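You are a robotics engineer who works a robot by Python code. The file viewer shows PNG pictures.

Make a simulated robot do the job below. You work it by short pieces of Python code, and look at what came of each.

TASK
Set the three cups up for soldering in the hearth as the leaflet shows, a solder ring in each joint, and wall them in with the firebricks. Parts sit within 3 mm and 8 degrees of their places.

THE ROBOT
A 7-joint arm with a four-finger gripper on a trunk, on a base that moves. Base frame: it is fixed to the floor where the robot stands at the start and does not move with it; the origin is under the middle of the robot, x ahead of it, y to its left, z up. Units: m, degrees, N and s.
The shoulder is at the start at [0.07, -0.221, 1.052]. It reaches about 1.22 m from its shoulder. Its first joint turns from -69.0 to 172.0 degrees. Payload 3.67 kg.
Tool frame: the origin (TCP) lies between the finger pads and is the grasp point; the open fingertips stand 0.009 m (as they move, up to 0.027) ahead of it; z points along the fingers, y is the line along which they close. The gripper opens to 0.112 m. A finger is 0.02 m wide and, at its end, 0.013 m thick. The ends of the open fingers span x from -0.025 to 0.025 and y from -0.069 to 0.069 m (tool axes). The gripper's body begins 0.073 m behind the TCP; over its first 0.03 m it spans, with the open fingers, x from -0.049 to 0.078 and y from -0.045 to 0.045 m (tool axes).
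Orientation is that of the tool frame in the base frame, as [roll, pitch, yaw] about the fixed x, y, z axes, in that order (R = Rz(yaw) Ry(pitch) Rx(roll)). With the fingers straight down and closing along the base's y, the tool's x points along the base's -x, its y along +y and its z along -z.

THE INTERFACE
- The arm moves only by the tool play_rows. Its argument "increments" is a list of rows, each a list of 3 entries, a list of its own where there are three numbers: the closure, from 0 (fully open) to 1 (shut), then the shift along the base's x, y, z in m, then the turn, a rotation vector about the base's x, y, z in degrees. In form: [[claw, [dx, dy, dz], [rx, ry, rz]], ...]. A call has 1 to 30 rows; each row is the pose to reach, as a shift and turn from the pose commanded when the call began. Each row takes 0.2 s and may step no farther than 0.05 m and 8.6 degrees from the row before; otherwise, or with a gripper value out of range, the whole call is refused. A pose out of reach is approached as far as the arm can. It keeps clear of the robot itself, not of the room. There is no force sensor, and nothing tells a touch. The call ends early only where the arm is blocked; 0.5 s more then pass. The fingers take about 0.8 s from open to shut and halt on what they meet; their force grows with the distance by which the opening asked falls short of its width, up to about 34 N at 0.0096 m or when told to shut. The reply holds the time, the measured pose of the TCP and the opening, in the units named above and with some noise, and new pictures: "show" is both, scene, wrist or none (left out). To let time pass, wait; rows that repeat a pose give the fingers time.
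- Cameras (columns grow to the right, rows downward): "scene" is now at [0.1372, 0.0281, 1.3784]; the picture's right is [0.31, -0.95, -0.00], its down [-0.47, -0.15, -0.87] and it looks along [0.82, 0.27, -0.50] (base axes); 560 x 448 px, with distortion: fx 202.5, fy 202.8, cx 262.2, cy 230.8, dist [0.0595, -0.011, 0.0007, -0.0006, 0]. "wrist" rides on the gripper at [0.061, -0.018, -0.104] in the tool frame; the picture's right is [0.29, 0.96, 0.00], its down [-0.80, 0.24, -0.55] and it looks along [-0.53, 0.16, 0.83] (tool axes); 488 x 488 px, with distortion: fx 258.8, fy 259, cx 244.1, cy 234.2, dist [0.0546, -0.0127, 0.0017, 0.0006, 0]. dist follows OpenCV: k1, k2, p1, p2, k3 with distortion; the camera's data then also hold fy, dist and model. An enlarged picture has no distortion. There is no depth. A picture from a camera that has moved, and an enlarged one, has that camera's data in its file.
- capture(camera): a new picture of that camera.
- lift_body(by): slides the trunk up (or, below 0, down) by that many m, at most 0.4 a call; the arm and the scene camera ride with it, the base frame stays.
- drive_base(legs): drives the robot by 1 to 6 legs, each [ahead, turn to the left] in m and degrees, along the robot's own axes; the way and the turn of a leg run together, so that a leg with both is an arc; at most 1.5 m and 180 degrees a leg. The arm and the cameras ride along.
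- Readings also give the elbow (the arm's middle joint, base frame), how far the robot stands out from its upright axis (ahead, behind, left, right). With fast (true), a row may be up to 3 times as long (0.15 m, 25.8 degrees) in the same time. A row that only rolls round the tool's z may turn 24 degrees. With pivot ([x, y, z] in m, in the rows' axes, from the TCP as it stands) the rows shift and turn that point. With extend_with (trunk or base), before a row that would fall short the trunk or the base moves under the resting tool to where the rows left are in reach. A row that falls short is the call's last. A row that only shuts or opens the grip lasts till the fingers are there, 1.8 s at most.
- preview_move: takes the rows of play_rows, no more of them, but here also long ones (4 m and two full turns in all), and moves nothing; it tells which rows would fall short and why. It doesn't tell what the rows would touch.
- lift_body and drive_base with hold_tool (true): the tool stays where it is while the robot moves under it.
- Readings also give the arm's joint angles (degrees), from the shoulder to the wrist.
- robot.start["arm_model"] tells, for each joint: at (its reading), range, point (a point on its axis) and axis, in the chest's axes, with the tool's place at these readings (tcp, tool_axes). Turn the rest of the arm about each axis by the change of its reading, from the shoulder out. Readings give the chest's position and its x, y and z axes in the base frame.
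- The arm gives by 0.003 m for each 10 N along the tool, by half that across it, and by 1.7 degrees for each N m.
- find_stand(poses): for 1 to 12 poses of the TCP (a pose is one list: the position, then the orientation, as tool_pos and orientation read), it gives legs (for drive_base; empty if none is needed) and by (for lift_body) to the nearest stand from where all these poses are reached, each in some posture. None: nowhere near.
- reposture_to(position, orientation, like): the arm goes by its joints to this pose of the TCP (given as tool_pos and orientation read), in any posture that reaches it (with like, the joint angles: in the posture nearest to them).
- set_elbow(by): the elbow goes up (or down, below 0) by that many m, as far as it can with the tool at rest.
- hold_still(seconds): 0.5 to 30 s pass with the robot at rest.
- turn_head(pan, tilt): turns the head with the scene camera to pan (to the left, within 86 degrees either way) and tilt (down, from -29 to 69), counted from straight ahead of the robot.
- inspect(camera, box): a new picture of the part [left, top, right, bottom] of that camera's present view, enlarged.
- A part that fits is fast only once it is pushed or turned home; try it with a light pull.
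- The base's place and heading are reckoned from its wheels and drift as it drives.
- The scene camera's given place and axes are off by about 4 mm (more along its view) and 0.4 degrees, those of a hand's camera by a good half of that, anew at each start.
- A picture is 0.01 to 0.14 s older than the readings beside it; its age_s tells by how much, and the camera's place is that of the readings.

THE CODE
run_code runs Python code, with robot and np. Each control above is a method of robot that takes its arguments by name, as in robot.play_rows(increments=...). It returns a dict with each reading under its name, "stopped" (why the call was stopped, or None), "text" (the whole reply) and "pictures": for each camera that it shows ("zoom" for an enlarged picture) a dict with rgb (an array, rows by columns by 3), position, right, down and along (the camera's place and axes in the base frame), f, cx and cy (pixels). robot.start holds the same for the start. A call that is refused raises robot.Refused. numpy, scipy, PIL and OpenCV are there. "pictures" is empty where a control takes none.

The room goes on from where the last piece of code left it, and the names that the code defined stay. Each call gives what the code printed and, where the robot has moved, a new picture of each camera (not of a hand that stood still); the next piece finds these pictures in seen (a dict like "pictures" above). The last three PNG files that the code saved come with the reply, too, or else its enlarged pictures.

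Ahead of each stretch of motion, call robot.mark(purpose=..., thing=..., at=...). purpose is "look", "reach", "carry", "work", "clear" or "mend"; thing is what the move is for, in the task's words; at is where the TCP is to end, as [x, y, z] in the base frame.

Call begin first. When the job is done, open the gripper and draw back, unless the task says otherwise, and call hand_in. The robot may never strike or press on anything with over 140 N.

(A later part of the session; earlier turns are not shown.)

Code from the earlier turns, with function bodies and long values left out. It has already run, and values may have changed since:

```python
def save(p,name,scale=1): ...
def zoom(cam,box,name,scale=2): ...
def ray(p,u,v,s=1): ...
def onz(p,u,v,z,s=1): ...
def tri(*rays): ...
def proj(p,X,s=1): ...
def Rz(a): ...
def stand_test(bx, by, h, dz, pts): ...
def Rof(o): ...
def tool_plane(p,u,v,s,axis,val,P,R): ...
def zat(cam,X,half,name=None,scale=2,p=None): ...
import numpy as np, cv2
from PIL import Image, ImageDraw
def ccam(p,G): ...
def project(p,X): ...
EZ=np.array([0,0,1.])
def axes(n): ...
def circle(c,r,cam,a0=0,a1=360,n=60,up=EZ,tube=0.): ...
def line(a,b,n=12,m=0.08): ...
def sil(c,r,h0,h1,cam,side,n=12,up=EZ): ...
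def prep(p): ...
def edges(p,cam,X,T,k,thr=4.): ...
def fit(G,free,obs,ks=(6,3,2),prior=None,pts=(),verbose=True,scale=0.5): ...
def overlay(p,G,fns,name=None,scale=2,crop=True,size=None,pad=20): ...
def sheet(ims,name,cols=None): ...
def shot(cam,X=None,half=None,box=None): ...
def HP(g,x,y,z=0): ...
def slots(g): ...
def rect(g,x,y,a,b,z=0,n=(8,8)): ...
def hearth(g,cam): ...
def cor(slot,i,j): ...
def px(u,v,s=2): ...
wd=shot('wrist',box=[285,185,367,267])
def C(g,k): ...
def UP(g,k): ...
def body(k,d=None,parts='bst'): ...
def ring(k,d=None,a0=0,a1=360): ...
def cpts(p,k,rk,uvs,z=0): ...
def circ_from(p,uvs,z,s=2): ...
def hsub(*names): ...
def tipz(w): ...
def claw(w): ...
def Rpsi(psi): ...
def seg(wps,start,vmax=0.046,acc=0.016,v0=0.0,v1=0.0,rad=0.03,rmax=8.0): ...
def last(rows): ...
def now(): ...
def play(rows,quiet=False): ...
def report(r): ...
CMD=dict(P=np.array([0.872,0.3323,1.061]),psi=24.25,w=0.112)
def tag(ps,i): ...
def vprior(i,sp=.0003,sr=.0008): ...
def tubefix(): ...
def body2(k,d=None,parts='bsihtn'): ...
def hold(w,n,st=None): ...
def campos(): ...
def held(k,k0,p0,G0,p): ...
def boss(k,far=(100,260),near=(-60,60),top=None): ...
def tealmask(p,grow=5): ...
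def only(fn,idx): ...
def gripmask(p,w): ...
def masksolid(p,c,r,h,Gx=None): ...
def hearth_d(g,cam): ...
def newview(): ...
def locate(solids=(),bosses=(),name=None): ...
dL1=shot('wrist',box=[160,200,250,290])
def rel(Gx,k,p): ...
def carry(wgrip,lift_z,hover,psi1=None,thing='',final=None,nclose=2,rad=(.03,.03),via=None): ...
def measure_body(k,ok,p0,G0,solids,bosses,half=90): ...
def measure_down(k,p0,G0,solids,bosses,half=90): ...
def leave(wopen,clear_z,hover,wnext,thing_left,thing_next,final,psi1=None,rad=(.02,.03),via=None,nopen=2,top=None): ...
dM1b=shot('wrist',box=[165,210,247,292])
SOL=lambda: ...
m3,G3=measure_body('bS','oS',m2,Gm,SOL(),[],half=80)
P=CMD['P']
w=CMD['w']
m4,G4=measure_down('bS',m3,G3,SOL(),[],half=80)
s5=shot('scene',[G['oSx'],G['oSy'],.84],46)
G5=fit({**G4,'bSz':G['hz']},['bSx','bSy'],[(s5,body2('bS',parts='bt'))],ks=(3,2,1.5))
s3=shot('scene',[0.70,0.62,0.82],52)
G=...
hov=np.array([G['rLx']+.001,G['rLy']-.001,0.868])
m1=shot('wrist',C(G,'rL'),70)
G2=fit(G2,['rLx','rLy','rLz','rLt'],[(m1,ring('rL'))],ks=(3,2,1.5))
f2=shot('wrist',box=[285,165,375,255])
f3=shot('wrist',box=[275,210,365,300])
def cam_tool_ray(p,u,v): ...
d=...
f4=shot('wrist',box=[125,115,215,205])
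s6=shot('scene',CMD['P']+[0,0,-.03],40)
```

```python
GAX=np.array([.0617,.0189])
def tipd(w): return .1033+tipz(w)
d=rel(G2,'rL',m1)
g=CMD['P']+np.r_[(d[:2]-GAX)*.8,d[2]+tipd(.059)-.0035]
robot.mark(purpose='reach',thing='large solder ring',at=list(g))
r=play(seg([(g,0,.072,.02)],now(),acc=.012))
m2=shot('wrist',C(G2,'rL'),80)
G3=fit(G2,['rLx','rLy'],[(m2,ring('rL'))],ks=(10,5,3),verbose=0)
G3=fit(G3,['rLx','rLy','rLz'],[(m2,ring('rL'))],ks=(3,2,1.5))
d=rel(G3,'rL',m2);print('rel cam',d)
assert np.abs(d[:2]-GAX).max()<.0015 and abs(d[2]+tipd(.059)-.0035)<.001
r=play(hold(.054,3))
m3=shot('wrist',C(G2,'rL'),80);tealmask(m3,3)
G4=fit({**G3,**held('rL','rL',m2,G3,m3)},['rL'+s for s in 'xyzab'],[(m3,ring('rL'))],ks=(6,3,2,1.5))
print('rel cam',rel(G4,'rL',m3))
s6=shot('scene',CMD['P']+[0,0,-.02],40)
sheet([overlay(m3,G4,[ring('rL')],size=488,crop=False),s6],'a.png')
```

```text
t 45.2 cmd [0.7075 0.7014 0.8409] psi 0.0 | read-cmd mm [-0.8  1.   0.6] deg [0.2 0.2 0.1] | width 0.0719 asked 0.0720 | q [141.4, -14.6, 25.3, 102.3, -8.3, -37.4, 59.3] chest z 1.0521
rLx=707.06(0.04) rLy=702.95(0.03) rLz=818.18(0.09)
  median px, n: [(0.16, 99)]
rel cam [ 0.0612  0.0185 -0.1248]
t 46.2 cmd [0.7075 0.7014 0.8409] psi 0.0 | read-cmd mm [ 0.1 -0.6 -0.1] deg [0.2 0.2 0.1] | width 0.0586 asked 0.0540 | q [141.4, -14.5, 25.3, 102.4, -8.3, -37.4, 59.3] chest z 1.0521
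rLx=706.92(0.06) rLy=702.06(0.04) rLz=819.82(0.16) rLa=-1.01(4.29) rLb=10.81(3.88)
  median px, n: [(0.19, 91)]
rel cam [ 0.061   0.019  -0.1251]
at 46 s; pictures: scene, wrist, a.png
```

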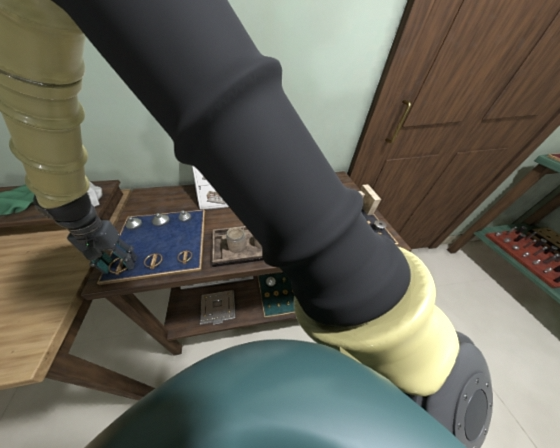

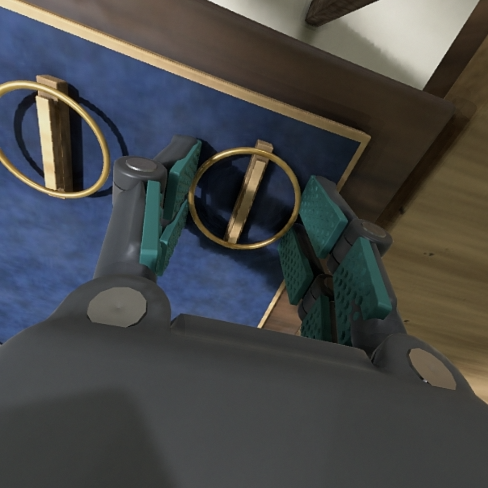

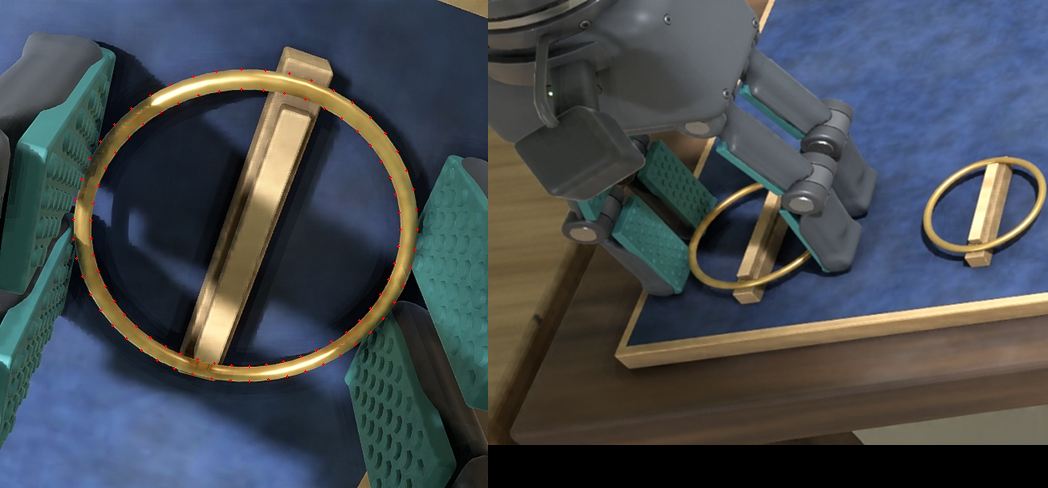

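```python
def neck(k,parts='htn'):
    def fn(g,cam):
        c=C(g,k);o=[]
        if 'h' in parts: o+=[circle(c+EZ*g[k+'H'],g[k+'R'],cam,-70,70,30)]
        if 't' in parts: o+=[circle(c+EZ*g[k+'T'],g[k+'N'],cam,110,250,36),circle(c+EZ*g[k+'T'],g[k+'I'],cam,-75,75,36)]
        if 'n' in parts: o+=[circle(c+EZ*g[k+'J'],g[k+'I'],cam,115,245,24)]
        if 'b' in parts: o+=[circle(c,g[k+'R'],cam,-55,55,24)]
        return o
    return fn
def maskring(p,g,k,d=None,grow=1.6):
    d=d or k;cam=ccam(p,g);X,T=circle(C(g,k),g[d+'R'],cam,0,360,120,UP(g,k));u=project(cam,X)
    m=(p['mask'] if p.get('mask') is not None else np.zeros(p['rgb'].shape[:2],bool)).astype(np.uint8)
    th=2*grow*g[d+'t']*p['f']/((C(g,k)-cam['position'])@cam['along'])
    cv2.polylines(m,[u.round().astype(np.int32)],True,1,int(th));p['mask']=m>0
def ring_over_neck(rk,bk,p0,G0,half=80,name='a.png'):
    p=shot('wrist',CMD['P']+[0,0,-.026],half);tealmask(p,3)
    g={**G,**held(rk,rk,p0,G0,p)}
    g=fit(g,[rk+s for s in 'xy'],[(p,ring(rk))],ks=(5,3),verbose=0)
    g=fit(g,[rk+s for s in 'xyzab'],[(p,ring(rk))],ks=(2,1.5))
    maskring(p,g,rk)
    best=None
    for dx in(-.0012,0,.0012):
        for dy in(-.0012,0,.0012):
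            h=dict(g);h[bk+'x']+=dx;h[bk+'y']+=dy
            h=fit(h,[bk+s for s in 'xyz'],[(p,neck(bk))],ks=(4,2),verbose=0);sc=score(p,h,neck(bk))
            if best is None or sc>best[0]: best=(sc,h)
    g=fit(best[1],[bk+s for s in 'xyz'],[(p,neck(bk))],ks=(2,1.5))
    d=C(g,bk)+EZ*g[bk+'T']-C(g,rk);print('neck top - ring (mm)',d*1e3,'ring rel cam',rel(g,rk,p),'score',best[0])
    s=shot('scene',C(G,bk)+[0,0,.05],30)
    sheet([overlay(p,g,[ring(rk),neck(bk)],size=620,crop=False),s],name)
    return p,g,d
def score(p,g,fn):
    cam=ccam(p,g);cs=fn(g,cam);X=np.vstack([c[0] for c in cs]);T=np.vstack([c[1] for c in cs]);e,n,ok=edges(p,cam,X,T,1.5)
    return float((np.exp(-(((project(cam,X)-e)*n).sum(1)/.5)**2)*ok).sum())
t=np.array([G['bLx']+.0017,G['bLy']-.0006,G['hz']+G['bLT']+.0223])
r=carry(.054,.945,t+[0,0,.006],thing='large solder ring to the neck of the large body',final=t+[0,0,-.004],nclose=0,rad=(.05,.02)) if False else None
def carry(wgrip,lift_z,hover,psi1=None,thing='',final=None,nclose=2,rad=(.03,.03),via=None):
    psi1=CMD['psi'] if psi1 is None else psi1
    P=CMD['P'].copy();robot.mark(purpose='carry',thing=thing,at=[float(x) for x in (final if final is not None else hover)])
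    rows=hold(wgrip,nclose);hover=np.array(hover)
    wps=[(P+[0,0,.012],CMD['psi'],wgrip,.02),(np.r_[P[:2],lift_z],CMD['psi'],wgrip)]+(via or [])+[(np.r_[hover[:2],lift_z],psi1,wgrip),(hover,psi1,wgrip,.03)]
    rr=[.003,rad[0]]+[.05]*len(via or [])+[rad[1]]
    rows+=seg(wps,(P,CMD['psi'],wgrip),rad=rr)
    return play(rows)
r=carry(.054,.945,t+[0,0,.006],thing='large solder ring to the neck of the large body',final=t+[0,0,-.004],nclose=0,rad=(.05,.02))
p1,g1,d=ring_over_neck('rL','bL',m3,G4)
```

```text
t 49.5 cmd [0.7146 0.3419 0.9141] psi 0.0 | read-cmd mm [-0.1 -0.5 -1. ] deg [0.2 0.2 0.1] | width 0.0586 asked 0.0540 | q [161.8, 10.5, 5.1, 132.9, -22.3, -31.6, 45.0] chest z 1.0517
rLx=713.65(0.06) rLy=343.63(0.04) rLz=891.44(0.16) rLa=-2.27(4.22) rLb=8.65(4.02)
  median px, n: [(0.11, 91)]
bLx=713.97(0.05) bLy=343.58(0.04) bLz=820.82(0.12)
  median px, n: [(0.35, 114)]
neck top - ring (mm) [ 0.315  -0.0528 -5.3333] ring rel cam [ 0.0611  0.0193 -0.1251] score 62.824725784091456
at 49 s; pictures: scene, wrist, a.png
```

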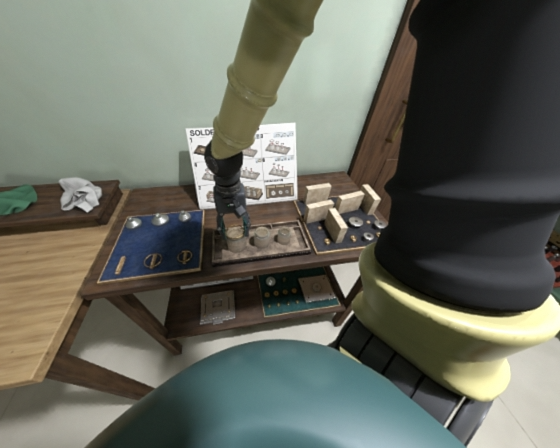

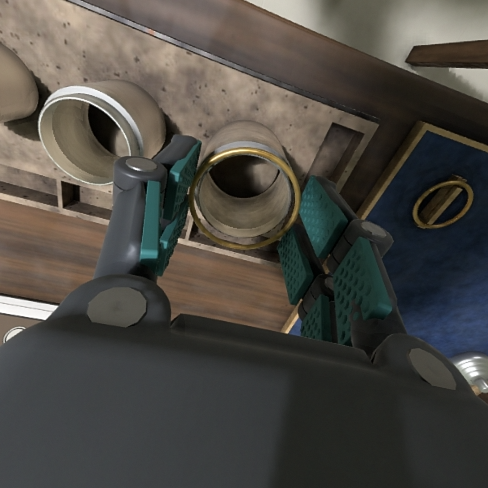

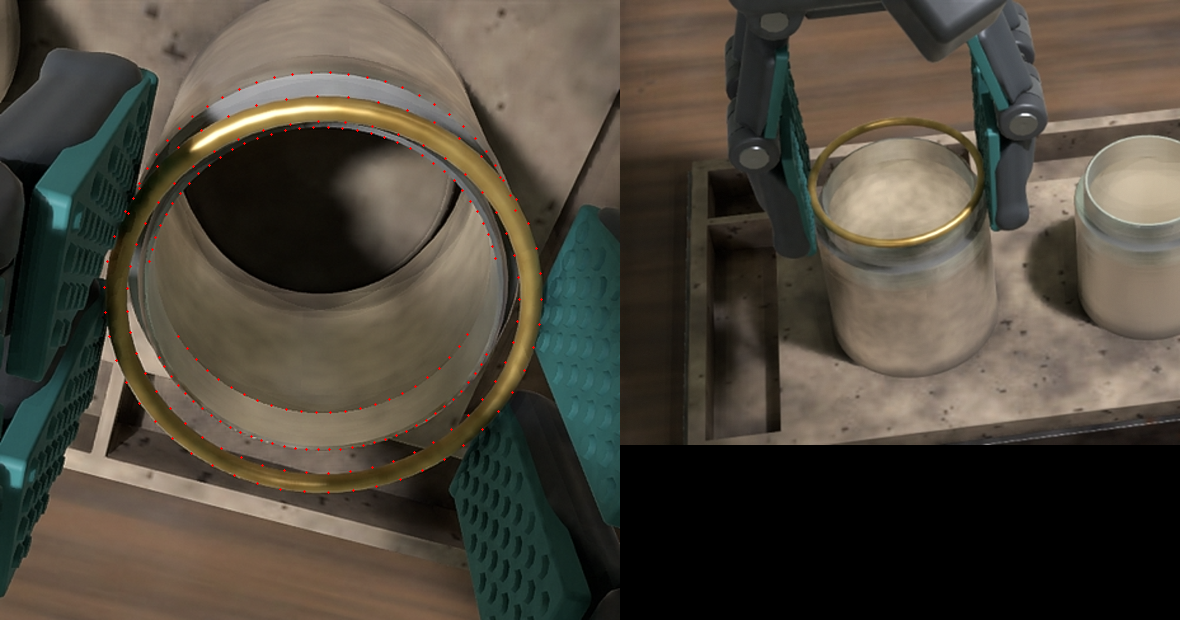

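```python
P=CMD['P'];w=CMD['w']
r=play(seg([(P+[d[0]+.0002,d[1],d[2]-.0042],0,w,.005)],now(),acc=.006))
p2,g2,d2=ring_over_neck('rL','bL',p1,g1)
```

```text
t 50.4 cmd [0.7151 0.3418 0.9046] psi 0.0 | read-cmd mm [-0.4 -0.3  1.2] deg [0.2 0.2 0.1] | width 0.0586 asked 0.0540 | q [160.8, 10.2, 4.9, 133.0, -22.4, -30.3, 45.0] chest z 1.0517
rLx=713.50(0.07) rLy=341.73(0.04) rLz=881.92(0.18) rLa=-0.44(4.82) rLb=8.47(5.03)
  median px, n: [(0.25, 78)]
bLx=713.35(0.06) bLy=341.72(0.04) bLz=820.07(0.15)
  median px, n: [(0.2, 73)]
neck top - ring (mm) [-0.1499 -0.0066  3.4361] ring rel cam [ 0.0612  0.0192 -0.125 ] score 55.74756833515014
at 50 s; pictures: scene, wrist, a.png
```

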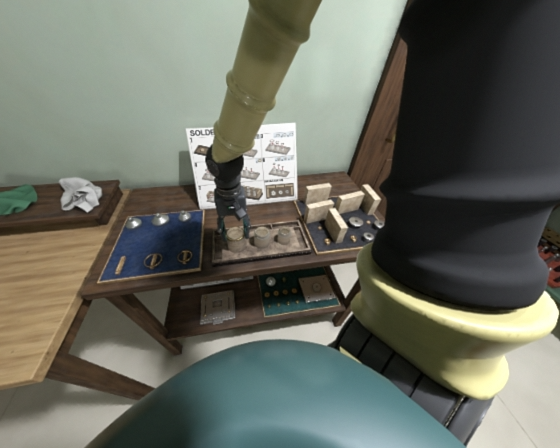

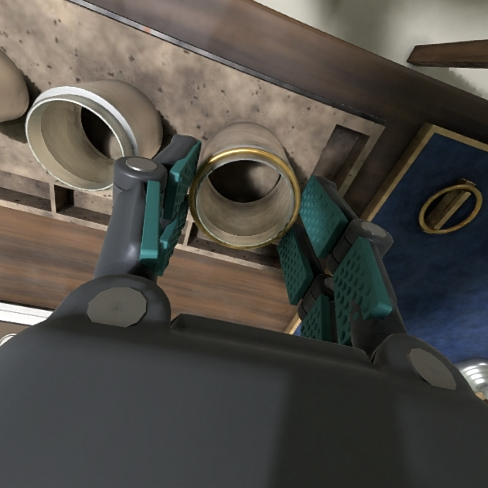

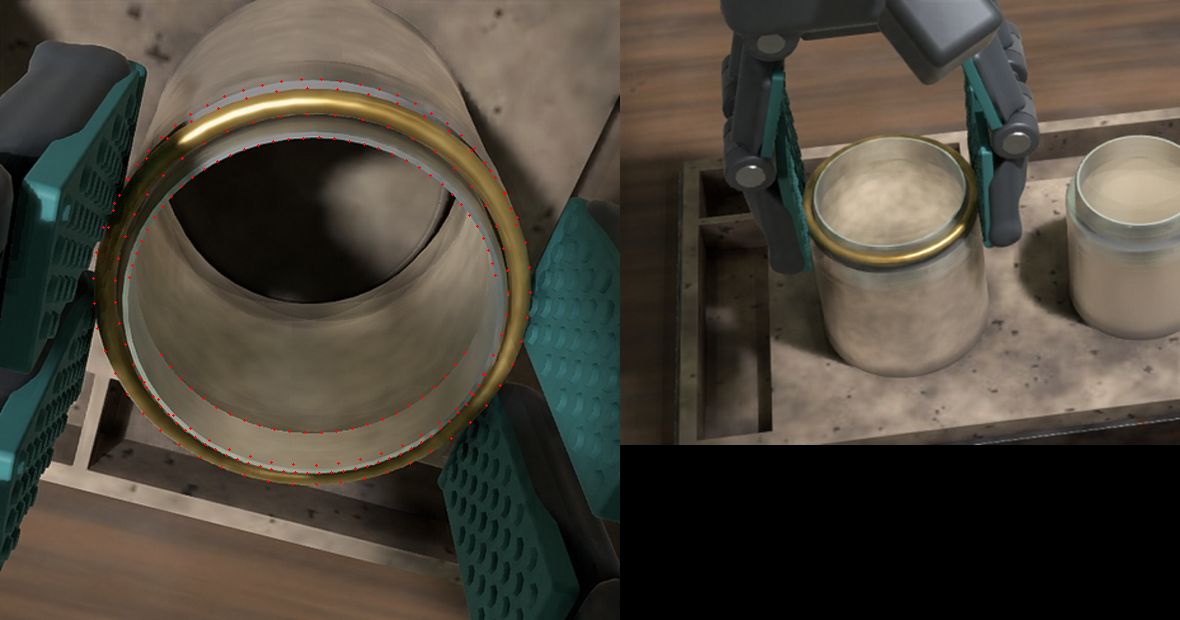

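```python
def hover_ring(k,d=None,half=65):
    p=shot('wrist',C(G,k),half);tealmask(p,3)
    g=fit(G,[k+'x',k+'y'],[(p,ring(k,d))],ks=(12,6,3),verbose=0)
    g=fit(g,[k+'x',k+'y',k+'z'],[(p,ring(k,d))],ks=(3,2,1.5))
    print('rel cam',rel(g,k,p),'score',score(p,g,ring(k,d)));return p,g
hov=np.array([G['rMx']+.0015,G['rMy']-.0008,0.866])
r=leave(.066,.942,hov,.066,'the large ring','medium solder ring',[hov[0],hov[1],.842],top=.92,rad=(.02,.035))
m1,G2=hover_ring('rM')
s=shot('scene',C(G,'bL')+[0,0,.05],30)
sheet([overlay(m1,G2,[ring('rM')],size=400,crop=False),s],'a.png')
```

```text
t 53.7 cmd [0.7056 0.6066 0.866 ] psi 0.0 | read-cmd mm [-1.9  0.6  0.1] deg [0.2 0.2 0.1] | width 0.0665 asked 0.0660 | q [147.2, -7.7, 23.2, 113.3, -11.1, -34.1, 56.9] chest z 1.0521
rMx=704.35(0.05) rMy=608.20(0.03) rMz=819.45(0.11)
  median px, n: [(0.16, 100)]
rel cam [ 0.0615  0.0191 -0.1507] score 83.99631439481755
at 54 s; pictures: scene, wrist, a.png
```

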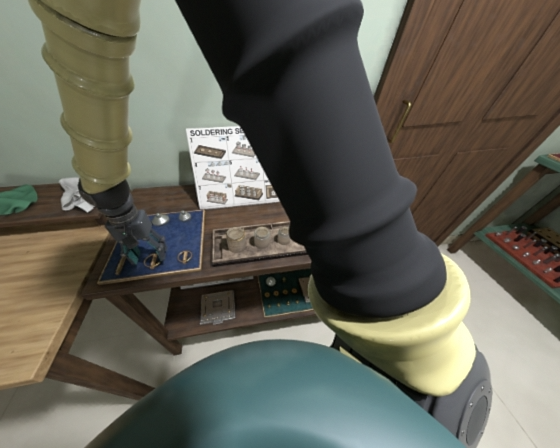

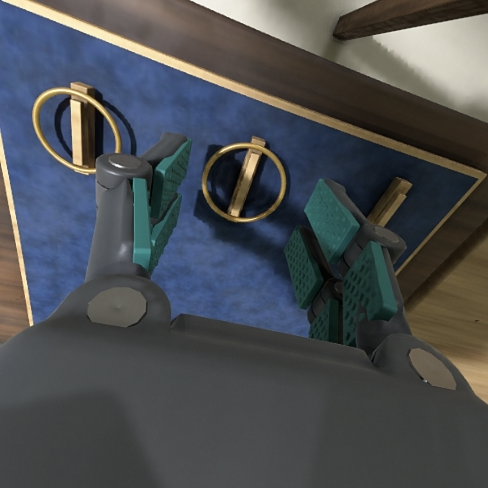

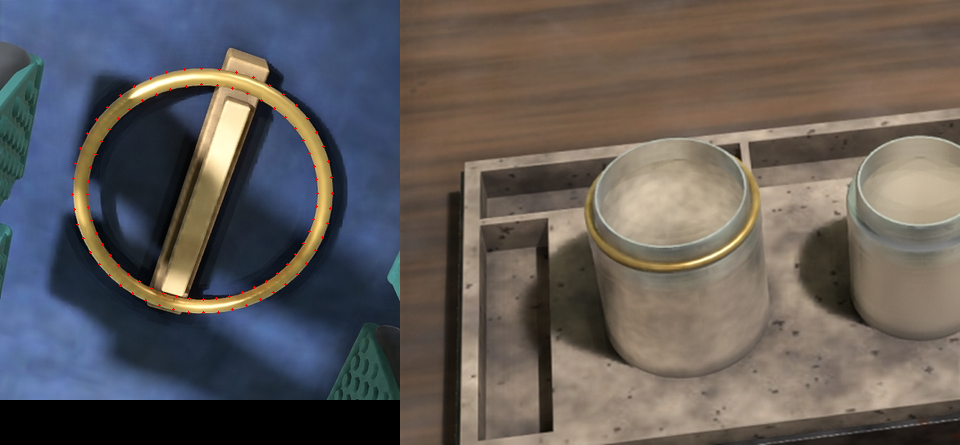

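```python
def down_to_ring(k,p,g,wc,thing,d_=None,below=.0035,half=75,gax=None):
    gax=GAX if gax is None else gax
    d=rel(g,k,p)
    t=CMD['P']+np.r_[(d[:2]-gax)*.8,d[2]+tipd(wc)-below]
    assert t[2]>.838
    robot.mark(purpose='reach',thing=thing,at=[float(x) for x in t])
    play(seg([(t,CMD['psi'],CMD['w'],.02)],now(),acc=.012))
    p2=shot('wrist',C(g,k),half);tealmask(p2,3)
    h=fit(g,[k+'x',k+'y'],[(p2,ring(k,d_))],ks=(12,6,3),verbose=0)
    h=fit(h,[k+'x',k+'y',k+'z'],[(p2,ring(k,d_))],ks=(3,2,1.5))
    d=rel(h,k,p2);sc=score(p2,h,ring(k,d_));print('rel cam',d,'score',sc)
    assert np.abs(d[:2]-gax).max()<.0015 and abs(d[2]+tipd(wc)-below)<.0012 and sc>40
    return p2,h
m2,G3=down_to_ring('rM',m1,G2,.051,'medium solder ring')
dz=CMD['P'][2]-.8186
t=np.array([.7112+.0019,.2568-.0006,G['hz']+G['bMT']+dz])
r=carry(.046,.945,t+[0,0,.0065],thing='medium solder ring to the neck of the medium body',final=t+[0,0,-.004],nclose=3,rad=(.05,.02))
p1,g1,d=ring_over_neck('rM','bM',m2,G3,half=72)
```

```text
t 54.7 cmd [0.7055 0.6068 0.8413] psi 0.0 | read-cmd mm [-0.3 -0.6 -1. ] deg [0.2 0.2 0.1] | width 0.0665 asked 0.0660 | q [145.1, -8.7, 22.5, 113.5, -11.1, -31.6, 57.0] chest z 1.0521
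rMx=704.90(0.05) rMy=607.25(0.03) rMz=818.30(0.10)
  median px, n: [(0.19, 100)]
rel cam [ 0.0613  0.0189 -0.1254] score 80.74792410139953
t 58.8 cmd [0.7131 0.2562 0.9072] psi 0.0 | read-cmd mm [-0.1  1.6 -0.2] deg [0.2 0.2 0.1] | width 0.0501 asked 0.0460 | q [165.5, 15.5, -4.4, 136.7, -28.0, -30.3, 40.4] chest z 1.0523
rMx=711.49(0.08) rMy=256.46(0.04) rMz=884.88(0.18) rMa=-0.42(4.67) rMb=-2.91(4.46)
  median px, n: [(0.21, 91)]
bMx=711.13(0.07) bMy=256.45(0.04) bMz=820.22(0.13)
  median px, n: [(0.3, 93)]
neck top - ring (mm) [-0.3617 -0.016  -7.1726] ring rel cam [ 0.0614  0.0192 -0.1251] score 54.55398523444046
at 59 s; pictures: scene, wrist, a.png
```

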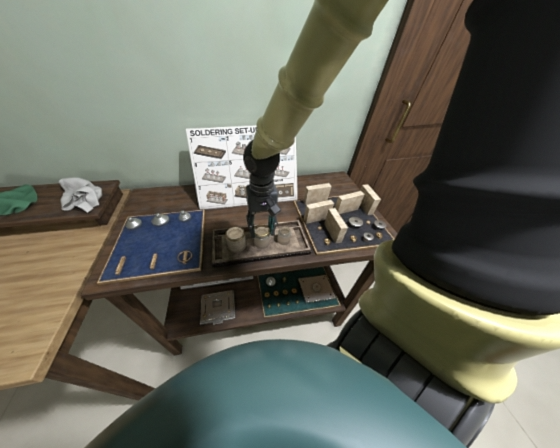

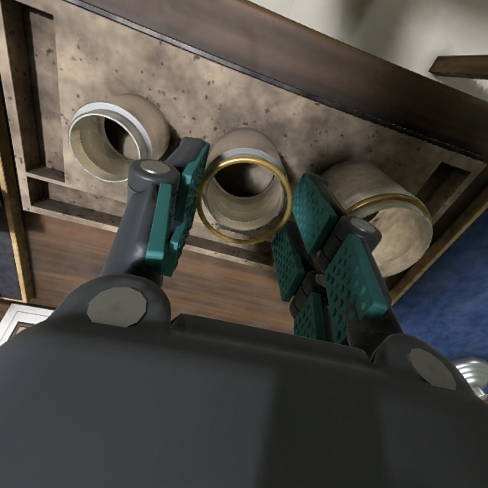

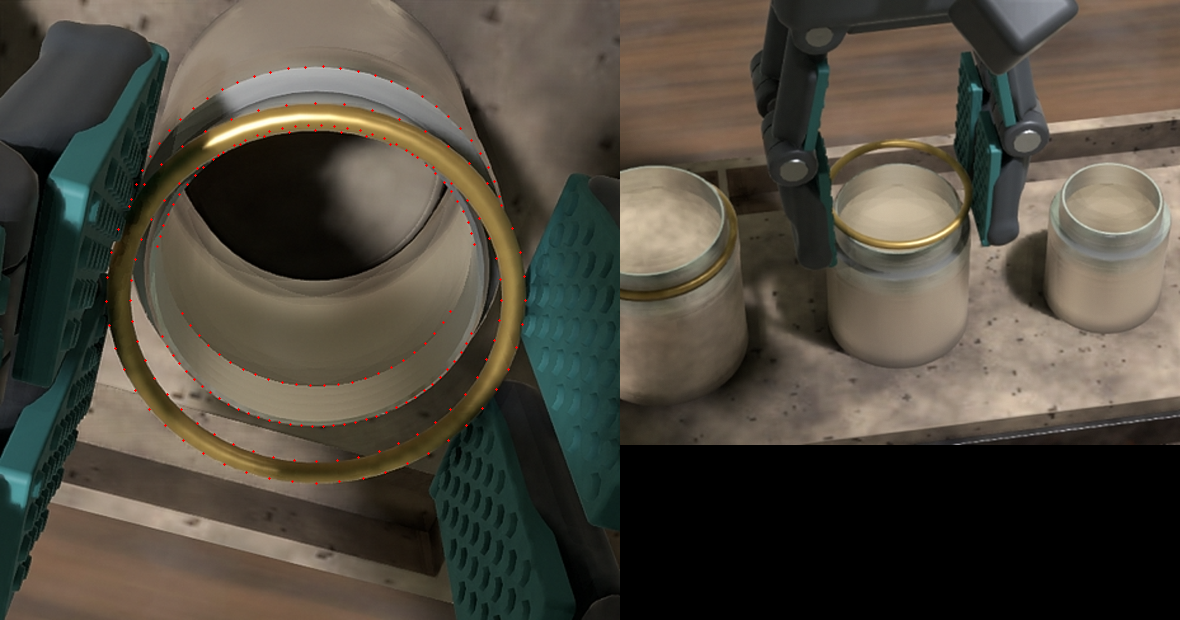

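```python
P=CMD['P'];w=CMD['w']
r=play(seg([(P+[d[0]+.0001,d[1],d[2]-.0032],0,w,.005)],now(),acc=.006))
p2,g2,d2=ring_over_neck('rM','bM',p1,g1,half=72)
assert np.hypot(*d2[:2])<.001 and d2[2]>.002
hov=np.array([G['rSx']+.0015,G['rSy']-.0008,0.867])
r=leave(.058,.945,hov,.058,'the medium ring','small solder ring of the left tray',[hov[0],hov[1],.843],top=.935,rad=(.02,.035))
m1,G2=hover_ring('rS',half=58)
s=shot('scene',C(G,'bM')+[0,0,.04],36)
sheet([overlay(m1,G2,[ring('rS')],size=400,crop=False),s],'b.png')
```

```text
t 59.8 cmd [0.7128 0.2562 0.8968] psi 0.0 | read-cmd mm [-1.6 -0.4  1.6] deg [0.1 0.3 0.1] | width 0.0501 asked 0.0460 | q [164.3, 15.4, -4.5, 136.8, -28.7, -29.1, 41.0] chest z 1.052
rMx=712.78(0.08) rMy=257.09(0.04) rMz=875.76(0.18) rMa=5.33(5.06) rMb=-5.68(4.59)
  median px, n: [(0.29, 93)]
bMx=712.29(0.06) bMy=256.90(0.04) bMz=820.59(0.16)
  median px, n: [(0.25, 70)]
neck top - ring (mm) [-0.4981 -0.1888  2.314 ] ring rel cam [ 0.0614  0.0189 -0.1253] score 49.44014280028951
t 63.1 cmd [0.7037 0.5116 0.867 ] psi 0.0 | read-cmd mm [-1.   0.1 -0.3] deg [ 0.1  0.1 -0. ] | width 0.0584 asked 0.0580 | q [150.7, -1.7, 18.6, 122.8, -15.3, -29.6, 54.8] chest z 1.0532
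rSx=702.75(0.05) rSy=512.37(0.03) rSz=819.17(0.13)
  median px, n: [(0.3, 100)]
rel cam [ 0.0618  0.0183 -0.1513] score 68.71656231833029
at 63 s; pictures: scene, wrist, a.png, b.png
```

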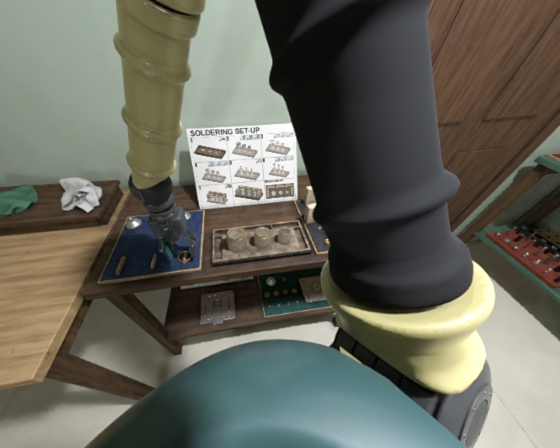

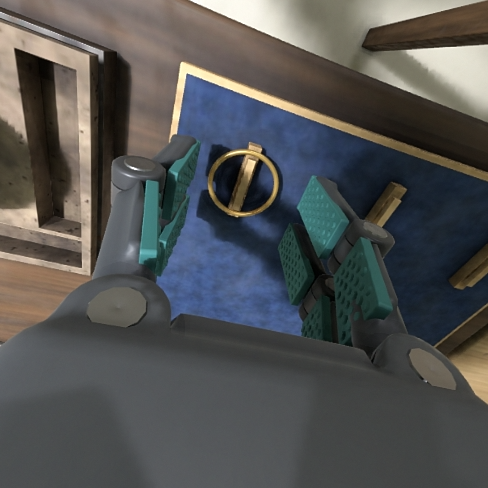

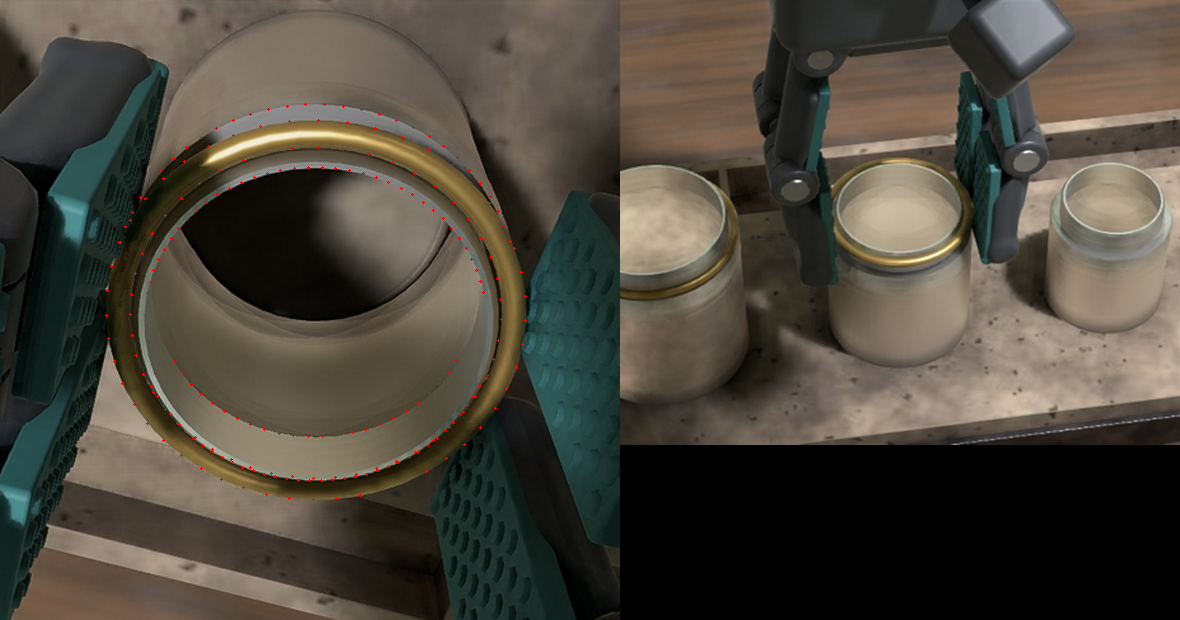

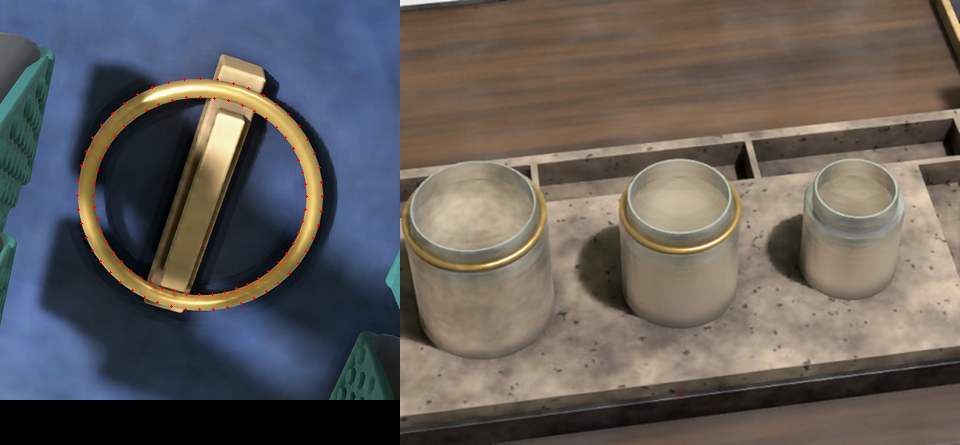

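```python
G=fit(G,['bSx','bSy'],[(s,body2('bS',parts='bst'))],ks=(3,2,1.5))
m2,G3=down_to_ring('rS',m1,G2,.043,'third large solder ring',half=68,below=.0032)
dz=CMD['P'][2]-.8186
t=np.array([G['bSx']+.0016,G['bSy']-.0004,G['hz']+G['bST']+dz])
r=carry(.038,.945,t+[0,0,.006],thing='third large solder ring to the neck of the small body',final=t+[0,0,-.004],nclose=3,rad=(.045,.022))
p1,g1,d=ring_over_neck('rS','bS',m2,G3,half=64)
```

```text
bSx=709.71(0.09) bSy=179.58(0.08)
  median px, n: [(0.27, 105)]
t 64.1 cmd [0.7038 0.5112 0.8426] psi 0.0 | read-cmd mm [-0.1  1.2  0.4] deg [ 0.1  0.1 -0. ] | width 0.0584 asked 0.0580 | q [148.4, -2.8, 17.9, 122.9, -15.4, -27.0, 54.8] chest z 1.0532
rSx=702.08(0.06) rSy=512.78(0.03) rSz=820.09(0.11)
  median px, n: [(0.31, 100)]
rel cam [ 0.0613  0.0185 -0.127 ] score 66.09015340496097
t 68.5 cmd [0.7113 0.1792 0.8995] psi 0.0 | read-cmd mm [-1.6  0.7  0.1] deg [ 0.1  0.2 -0. ] | width 0.0423 asked 0.0380 | q [165.1, 6.9, -19.8, 138.5, -3.0, -25.2, 6.0] chest z 1.051
rSx=709.74(0.09) rSy=179.88(0.04) rSz=876.47(0.21) rSa=1.47(5.02) rSb=-10.81(5.04)
  median px, n: [(0.25, 91)]
bSx=710.72(0.06) bSy=179.87(0.03) bSz=821.62(0.14)
  median px, n: [(0.26, 115)]
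neck top - ring (mm) [ 0.9741 -0.0151 -5.8847] ring rel cam [ 0.0612  0.019  -0.1267] score 70.75489693214375
at 69 s; pictures: scene, wrist, a.png
```

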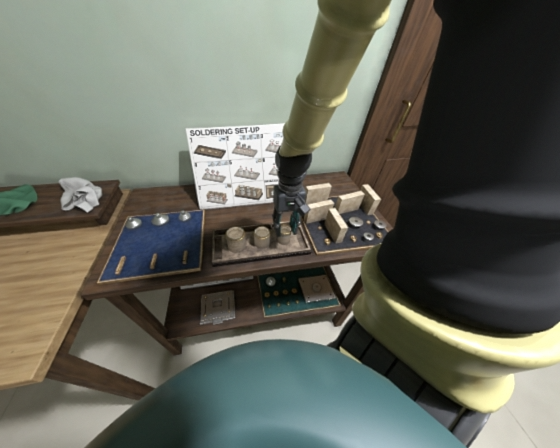

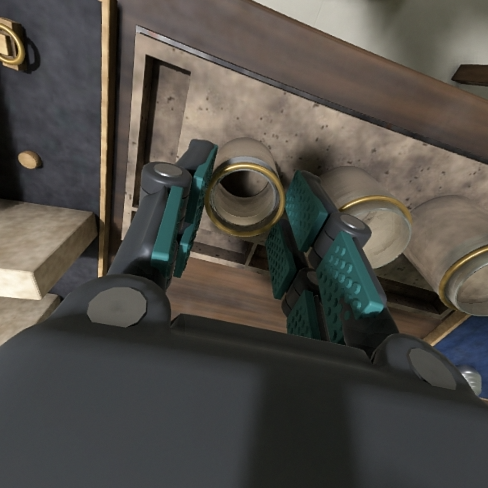

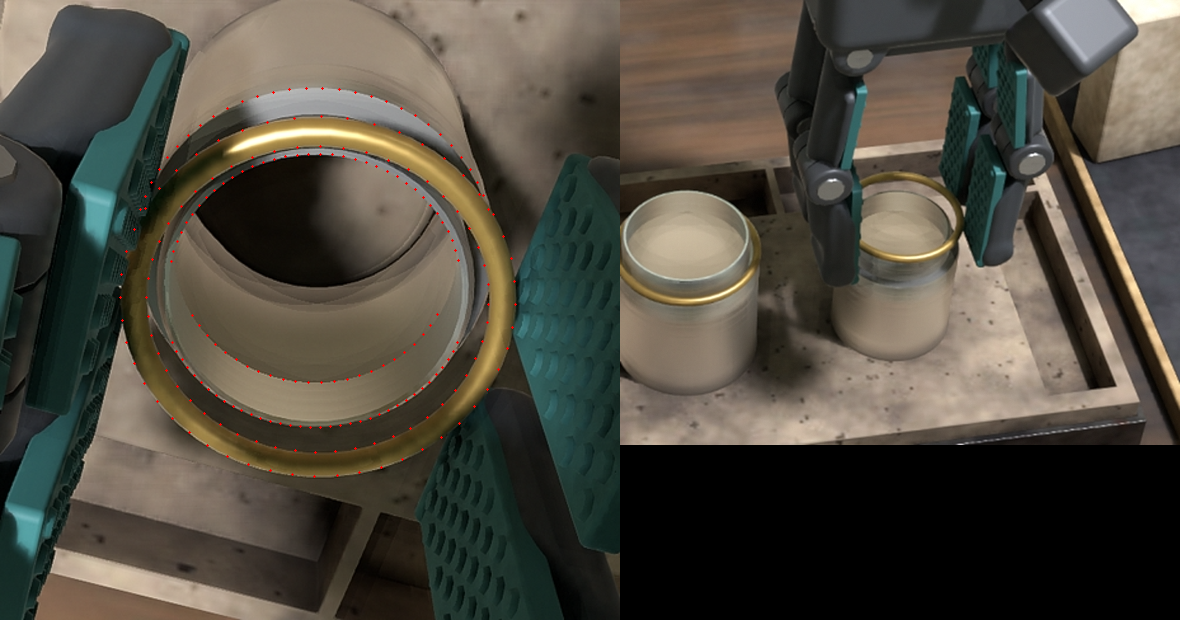

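```python
P=CMD['P'];w=CMD['w']
r=play(seg([(P+[d[0],d[1],-.003],0,w,.005),(P+[d[0],d[1],d[2]-.0042],0,w,.005)],now(),acc=.006,rad=.001))
p2,g2,d2=ring_over_neck('rS','bS',p1,g1,half=64)
sd=shot('scene',[0.90,0.62,0.82],46)
save(shot('scene',[0.90,0.625,0.825],36),'b.png',2)
```

```text
t 69.5 cmd [0.7123 0.1792 0.8894] psi 0.0 | read-cmd mm [-0.9  0.2  0.9] deg [ 0.1  0.2 -0. ] | width 0.0423 asked 0.0380 | q [163.8, 7.4, -19.7, 138.5, -3.0, -23.9, 6.1] chest z 1.0511
rSx=710.42(0.10) rSy=180.01(0.05) rSz=866.84(0.24) rSa=0.91(5.97) rSb=-17.74(5.68)
  median px, n: [(0.31, 77)]
bSx=710.43(0.07) bSy=180.05(0.04) bSz=821.27(0.18)
  median px, n: [(0.19, 69)]
neck top - ring (mm) [0.0029 0.0403 3.3968] ring rel cam [ 0.0612  0.019  -0.1266] score 53.608308624321
at 69 s; pictures: scene, wrist, a.png, b.png
```

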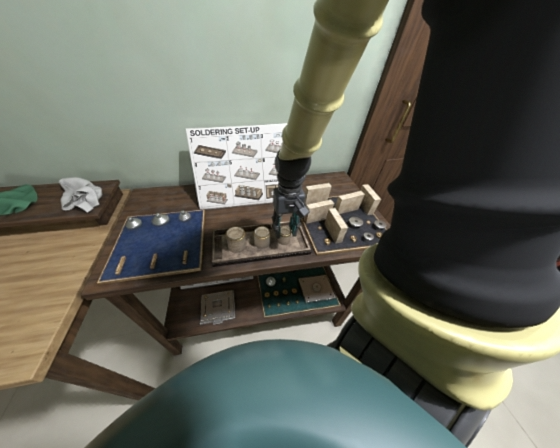

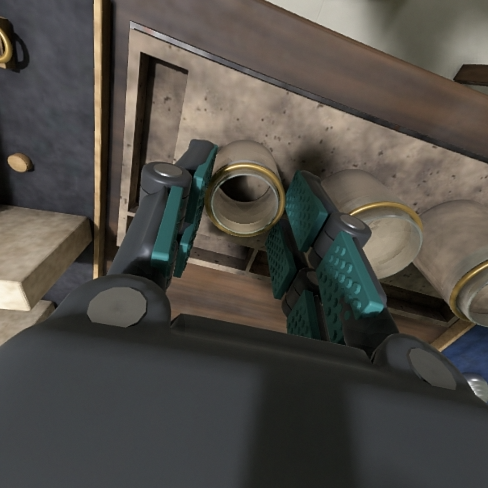

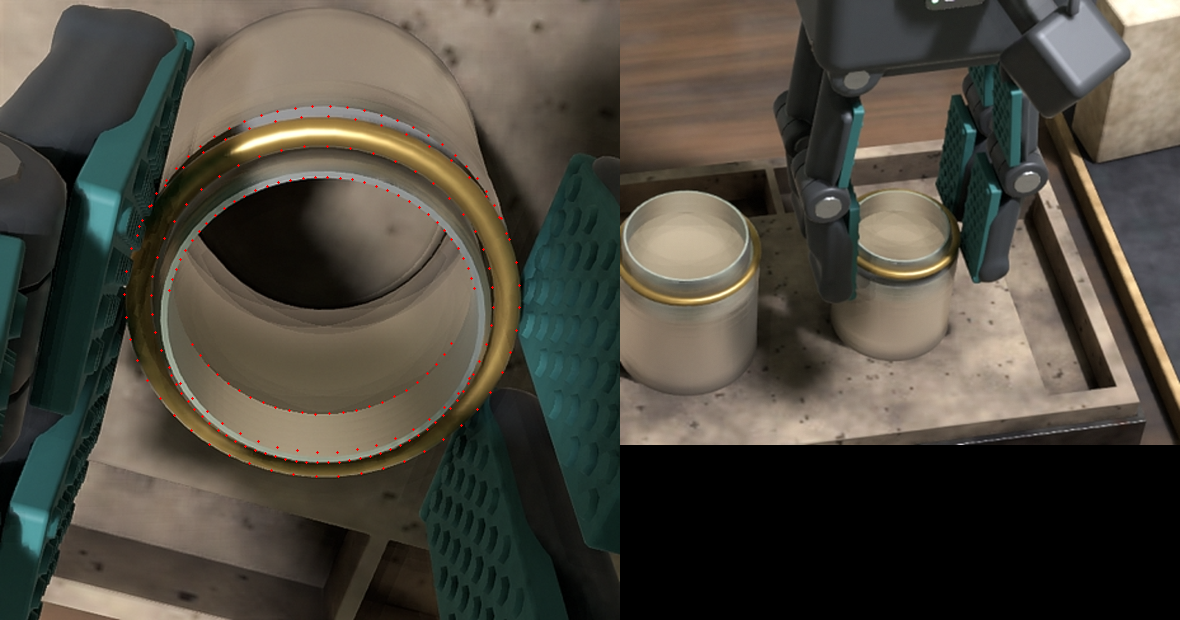

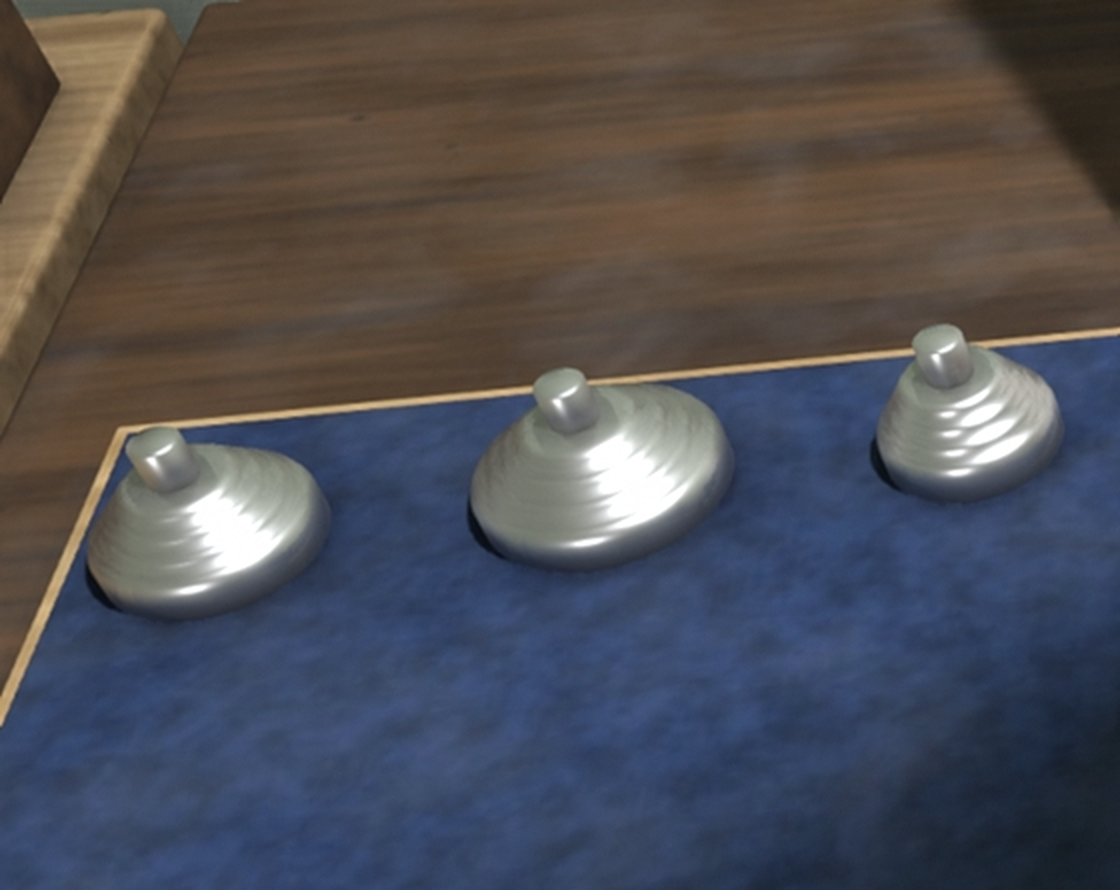

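```python
def dome(k,d=None,parts='bpt',rim=(75,150)):
    d=d or k
    def fn(g,cam):
        c=C(g,k);u=UP(g,k);o=[]
        if 'b' in parts: o+=[circle(c,g[d+'R'],cam,-70,70,36,u)]
        if 'e' in parts: o+=[circle(c+u*g['dE'],g[d+'R'],cam,s*rim[0],s*rim[1],18,u) if s>0 else circle(c+u*g['dE'],g[d+'R'],cam,-rim[1],-rim[0],18,u) for s in(1,-1)]
        if 'p' in parts: o+=[sil(c,g['dP'],g[d+'Z']+.001,g[d+'Q']-.001,cam,s,8,u) for s in(-1,1)]
        if 't' in parts: o+=[circle(c+u*g[d+'Q'],g['dP'],cam,110,250,14,u)]
        if 'z' in parts: o+=[circle(c+u*g[d+'Z'],g['dP'],cam,-70,70,14,u)]
        return o
    return fn
G.update(dE=.006,dP=.006)
sd2=shot('scene',[0.90,0.625,0.825],36)
for k,b,t in [('dM',[(110,602),(180,618),(250,602),(310,562),(330,520)],(155,443)),('dL',[(500,553),(570,571),(650,555),(715,507),(734,465)],(560,384)),('dS',[(900,487),(955,502),(1010,488),(1052,455),(1064,425)],(938,339))]:
    x,y,R=circ_from(sd2,b,.8088);o,dd=ray(ccam(sd2,G),*t,2);s_=((np.array([x,y])-o[:2])@dd[:2])/(dd[:2]@dd[:2]);Q=o[2]+s_*dd[2]-.8088
    G.update({k+'x':x,k+'y':y,k+'z':.8088,k+'R':R,k+'Q':Q-.0005,k+'Z':Q-.011})
    G=fit(G,[k+s for s in 'xyRQZ']+['dP'],[(sd2,dome(k,parts='bptz'))],ks=(4,2.5,1.5))
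sheet([overlay(sd2,G,[dome(k,parts='bptze') for k in('dL','dM','dS')],size=1100)],'a.png')
sheet([overlay(p,G,[dome(k,parts='bptze')],size=400,crop=False) for p,k in[(dL1,'dL'),(dM1b,'dM'),(wd,'dS')]],'b.png')
```

```text
dMx=894.80(0.78) dMy=709.98(0.46) dMR=26.00(0.68) dMQ=36.33(0.67) dMZ=23.46(0.68) dP=5.95(0.13)
  median px, n: [(0.24, 58)]
dLx=898.59(0.58) dLy=617.89(0.30) dLR=29.21(0.46) dLQ=35.79(0.53) dLZ=24.06(0.57) dP=5.80(0.18)
  median px, n: [(0.23, 64)]
dSx=899.27(0.62) dSy=528.65(0.23) dSR=21.22(0.50) dSQ=35.66(0.56) dSZ=24.40(0.57) dP=5.93(0.14)
  median px, n: [(0.15, 67)]
at 69 s; pictures: a.png, b.png
```

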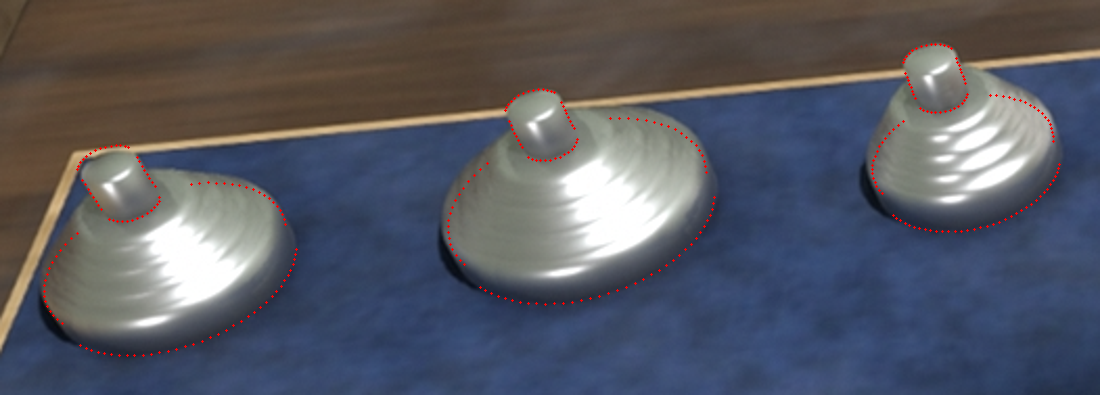

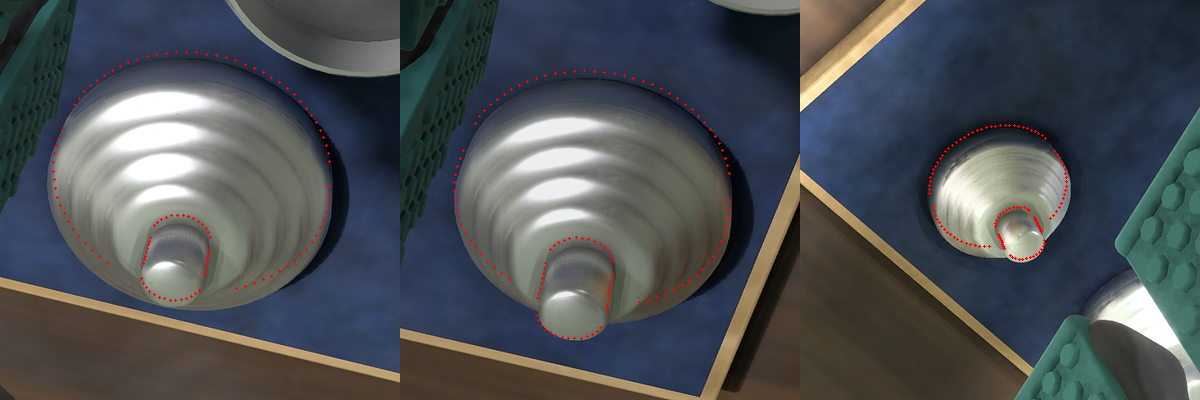

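```python
for k,p,R in[('dL',dL1,.0298),('dM',dM1b,.0258)]:
    g=dict(G);g[k+'x']+=.0015;g[k+'R']=R;g['dE']=.008
    g=fit(g,[k+'x',k+'y'],[(p,dome(k,parts='bp'))],ks=(12,6,3))
    g=fit(g,[k+s for s in 'xyRQZ']+['dE','dP'],[(p,dome(k,parts='bptze',rim=(85,135)))],ks=(8,4,2.5,1.5))
    G.update(g)
G.update(dSR=.0218,dSx=G['dSx']+.0008)
sheet([overlay(p,G,[dome(k,parts='bptze',rim=(85,135))],size=488,crop=False) for p,k in[(dL1,'dL'),(dM1b,'dM')]],'a.png')
```

```text
dLx=900.39(0.05) dLy=617.99(0.04)
  median px, n: [(0.44, 45)]
dLx=900.54(0.12) dLy=618.04(0.03) dLR=29.93(0.08) dLQ=35.16(0.19) dLZ=24.14(0.19) dE=8.60(0.30) dP=6.02(0.06)
  median px, n: [(0.25, 102)]
dMx=895.87(0.04) dMy=710.55(0.04)
  median px, n: [(0.28, 43)]
dMx=895.90(0.11) dMy=710.54(0.03) dMR=25.83(0.08) dMQ=35.33(0.15) dMZ=24.14(0.16) dE=9.20(0.27) dP=5.98(0.05)
  median px, n: [(0.26, 102)]
at 69 s; pictures: a.png
```

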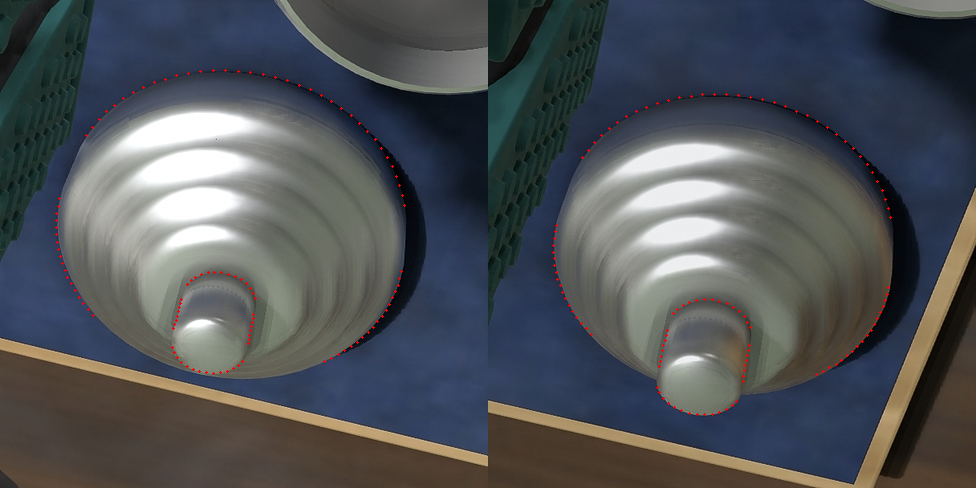

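```python
G['dE']=.0088;G['dP']=.006
for k in('dL','dM','dS'): G[k+'Q']=.0353;G[k+'Z']=.0241
def hover_dome(k,half=70):
    p=shot('wrist',C(G,k)+[0,0,.012],half);tealmask(p,3);fn=dome(k,parts='bptze',rim=(85,170))
    g=fit(G,[k+'x',k+'y'],[(p,fn)],ks=(14,7,3),verbose=0)
    g=fit(g,[k+'x',k+'y',k+'z'],[(p,fn)],ks=(3,2,1.5))
    print('rel cam',rel(g,k,p),'score',score(p,g,fn));return p,g,fn
hov=np.array([G['dLx']+.001,G['dLy']-.0008,0.878])
r=leave(.050,.945,hov,.072,'the third ring','large dome',[hov[0],hov[1],.836],top=.93,rad=(.02,.035))
m1,G2,fn=hover_dome('dL')
s=shot('scene',C(G,'bM')+[0,0,.04],36)
sheet([overlay(m1,G2,[fn],size=488,crop=False),s],'a.png')
```

```text
t 73.8 cmd [0.9015 0.6172 0.878 ] psi 0.0 | read-cmd mm [-1.2  1.3 -1.4] deg [ 0.2  0.2 -0. ] | width 0.0724 asked 0.0720 | q [137.2, -13.2, 4.8, 89.1, 8.8, -47.3, 30.7] chest z 1.0514
dLx=900.88(0.06) dLy=617.64(0.03) dLz=808.94(0.14)
  median px, n: [(0.16, 101)]
rel cam [ 0.0615  0.0187 -0.1722] score 75.96229566225455
at 74 s; pictures: scene, wrist, a.png
```

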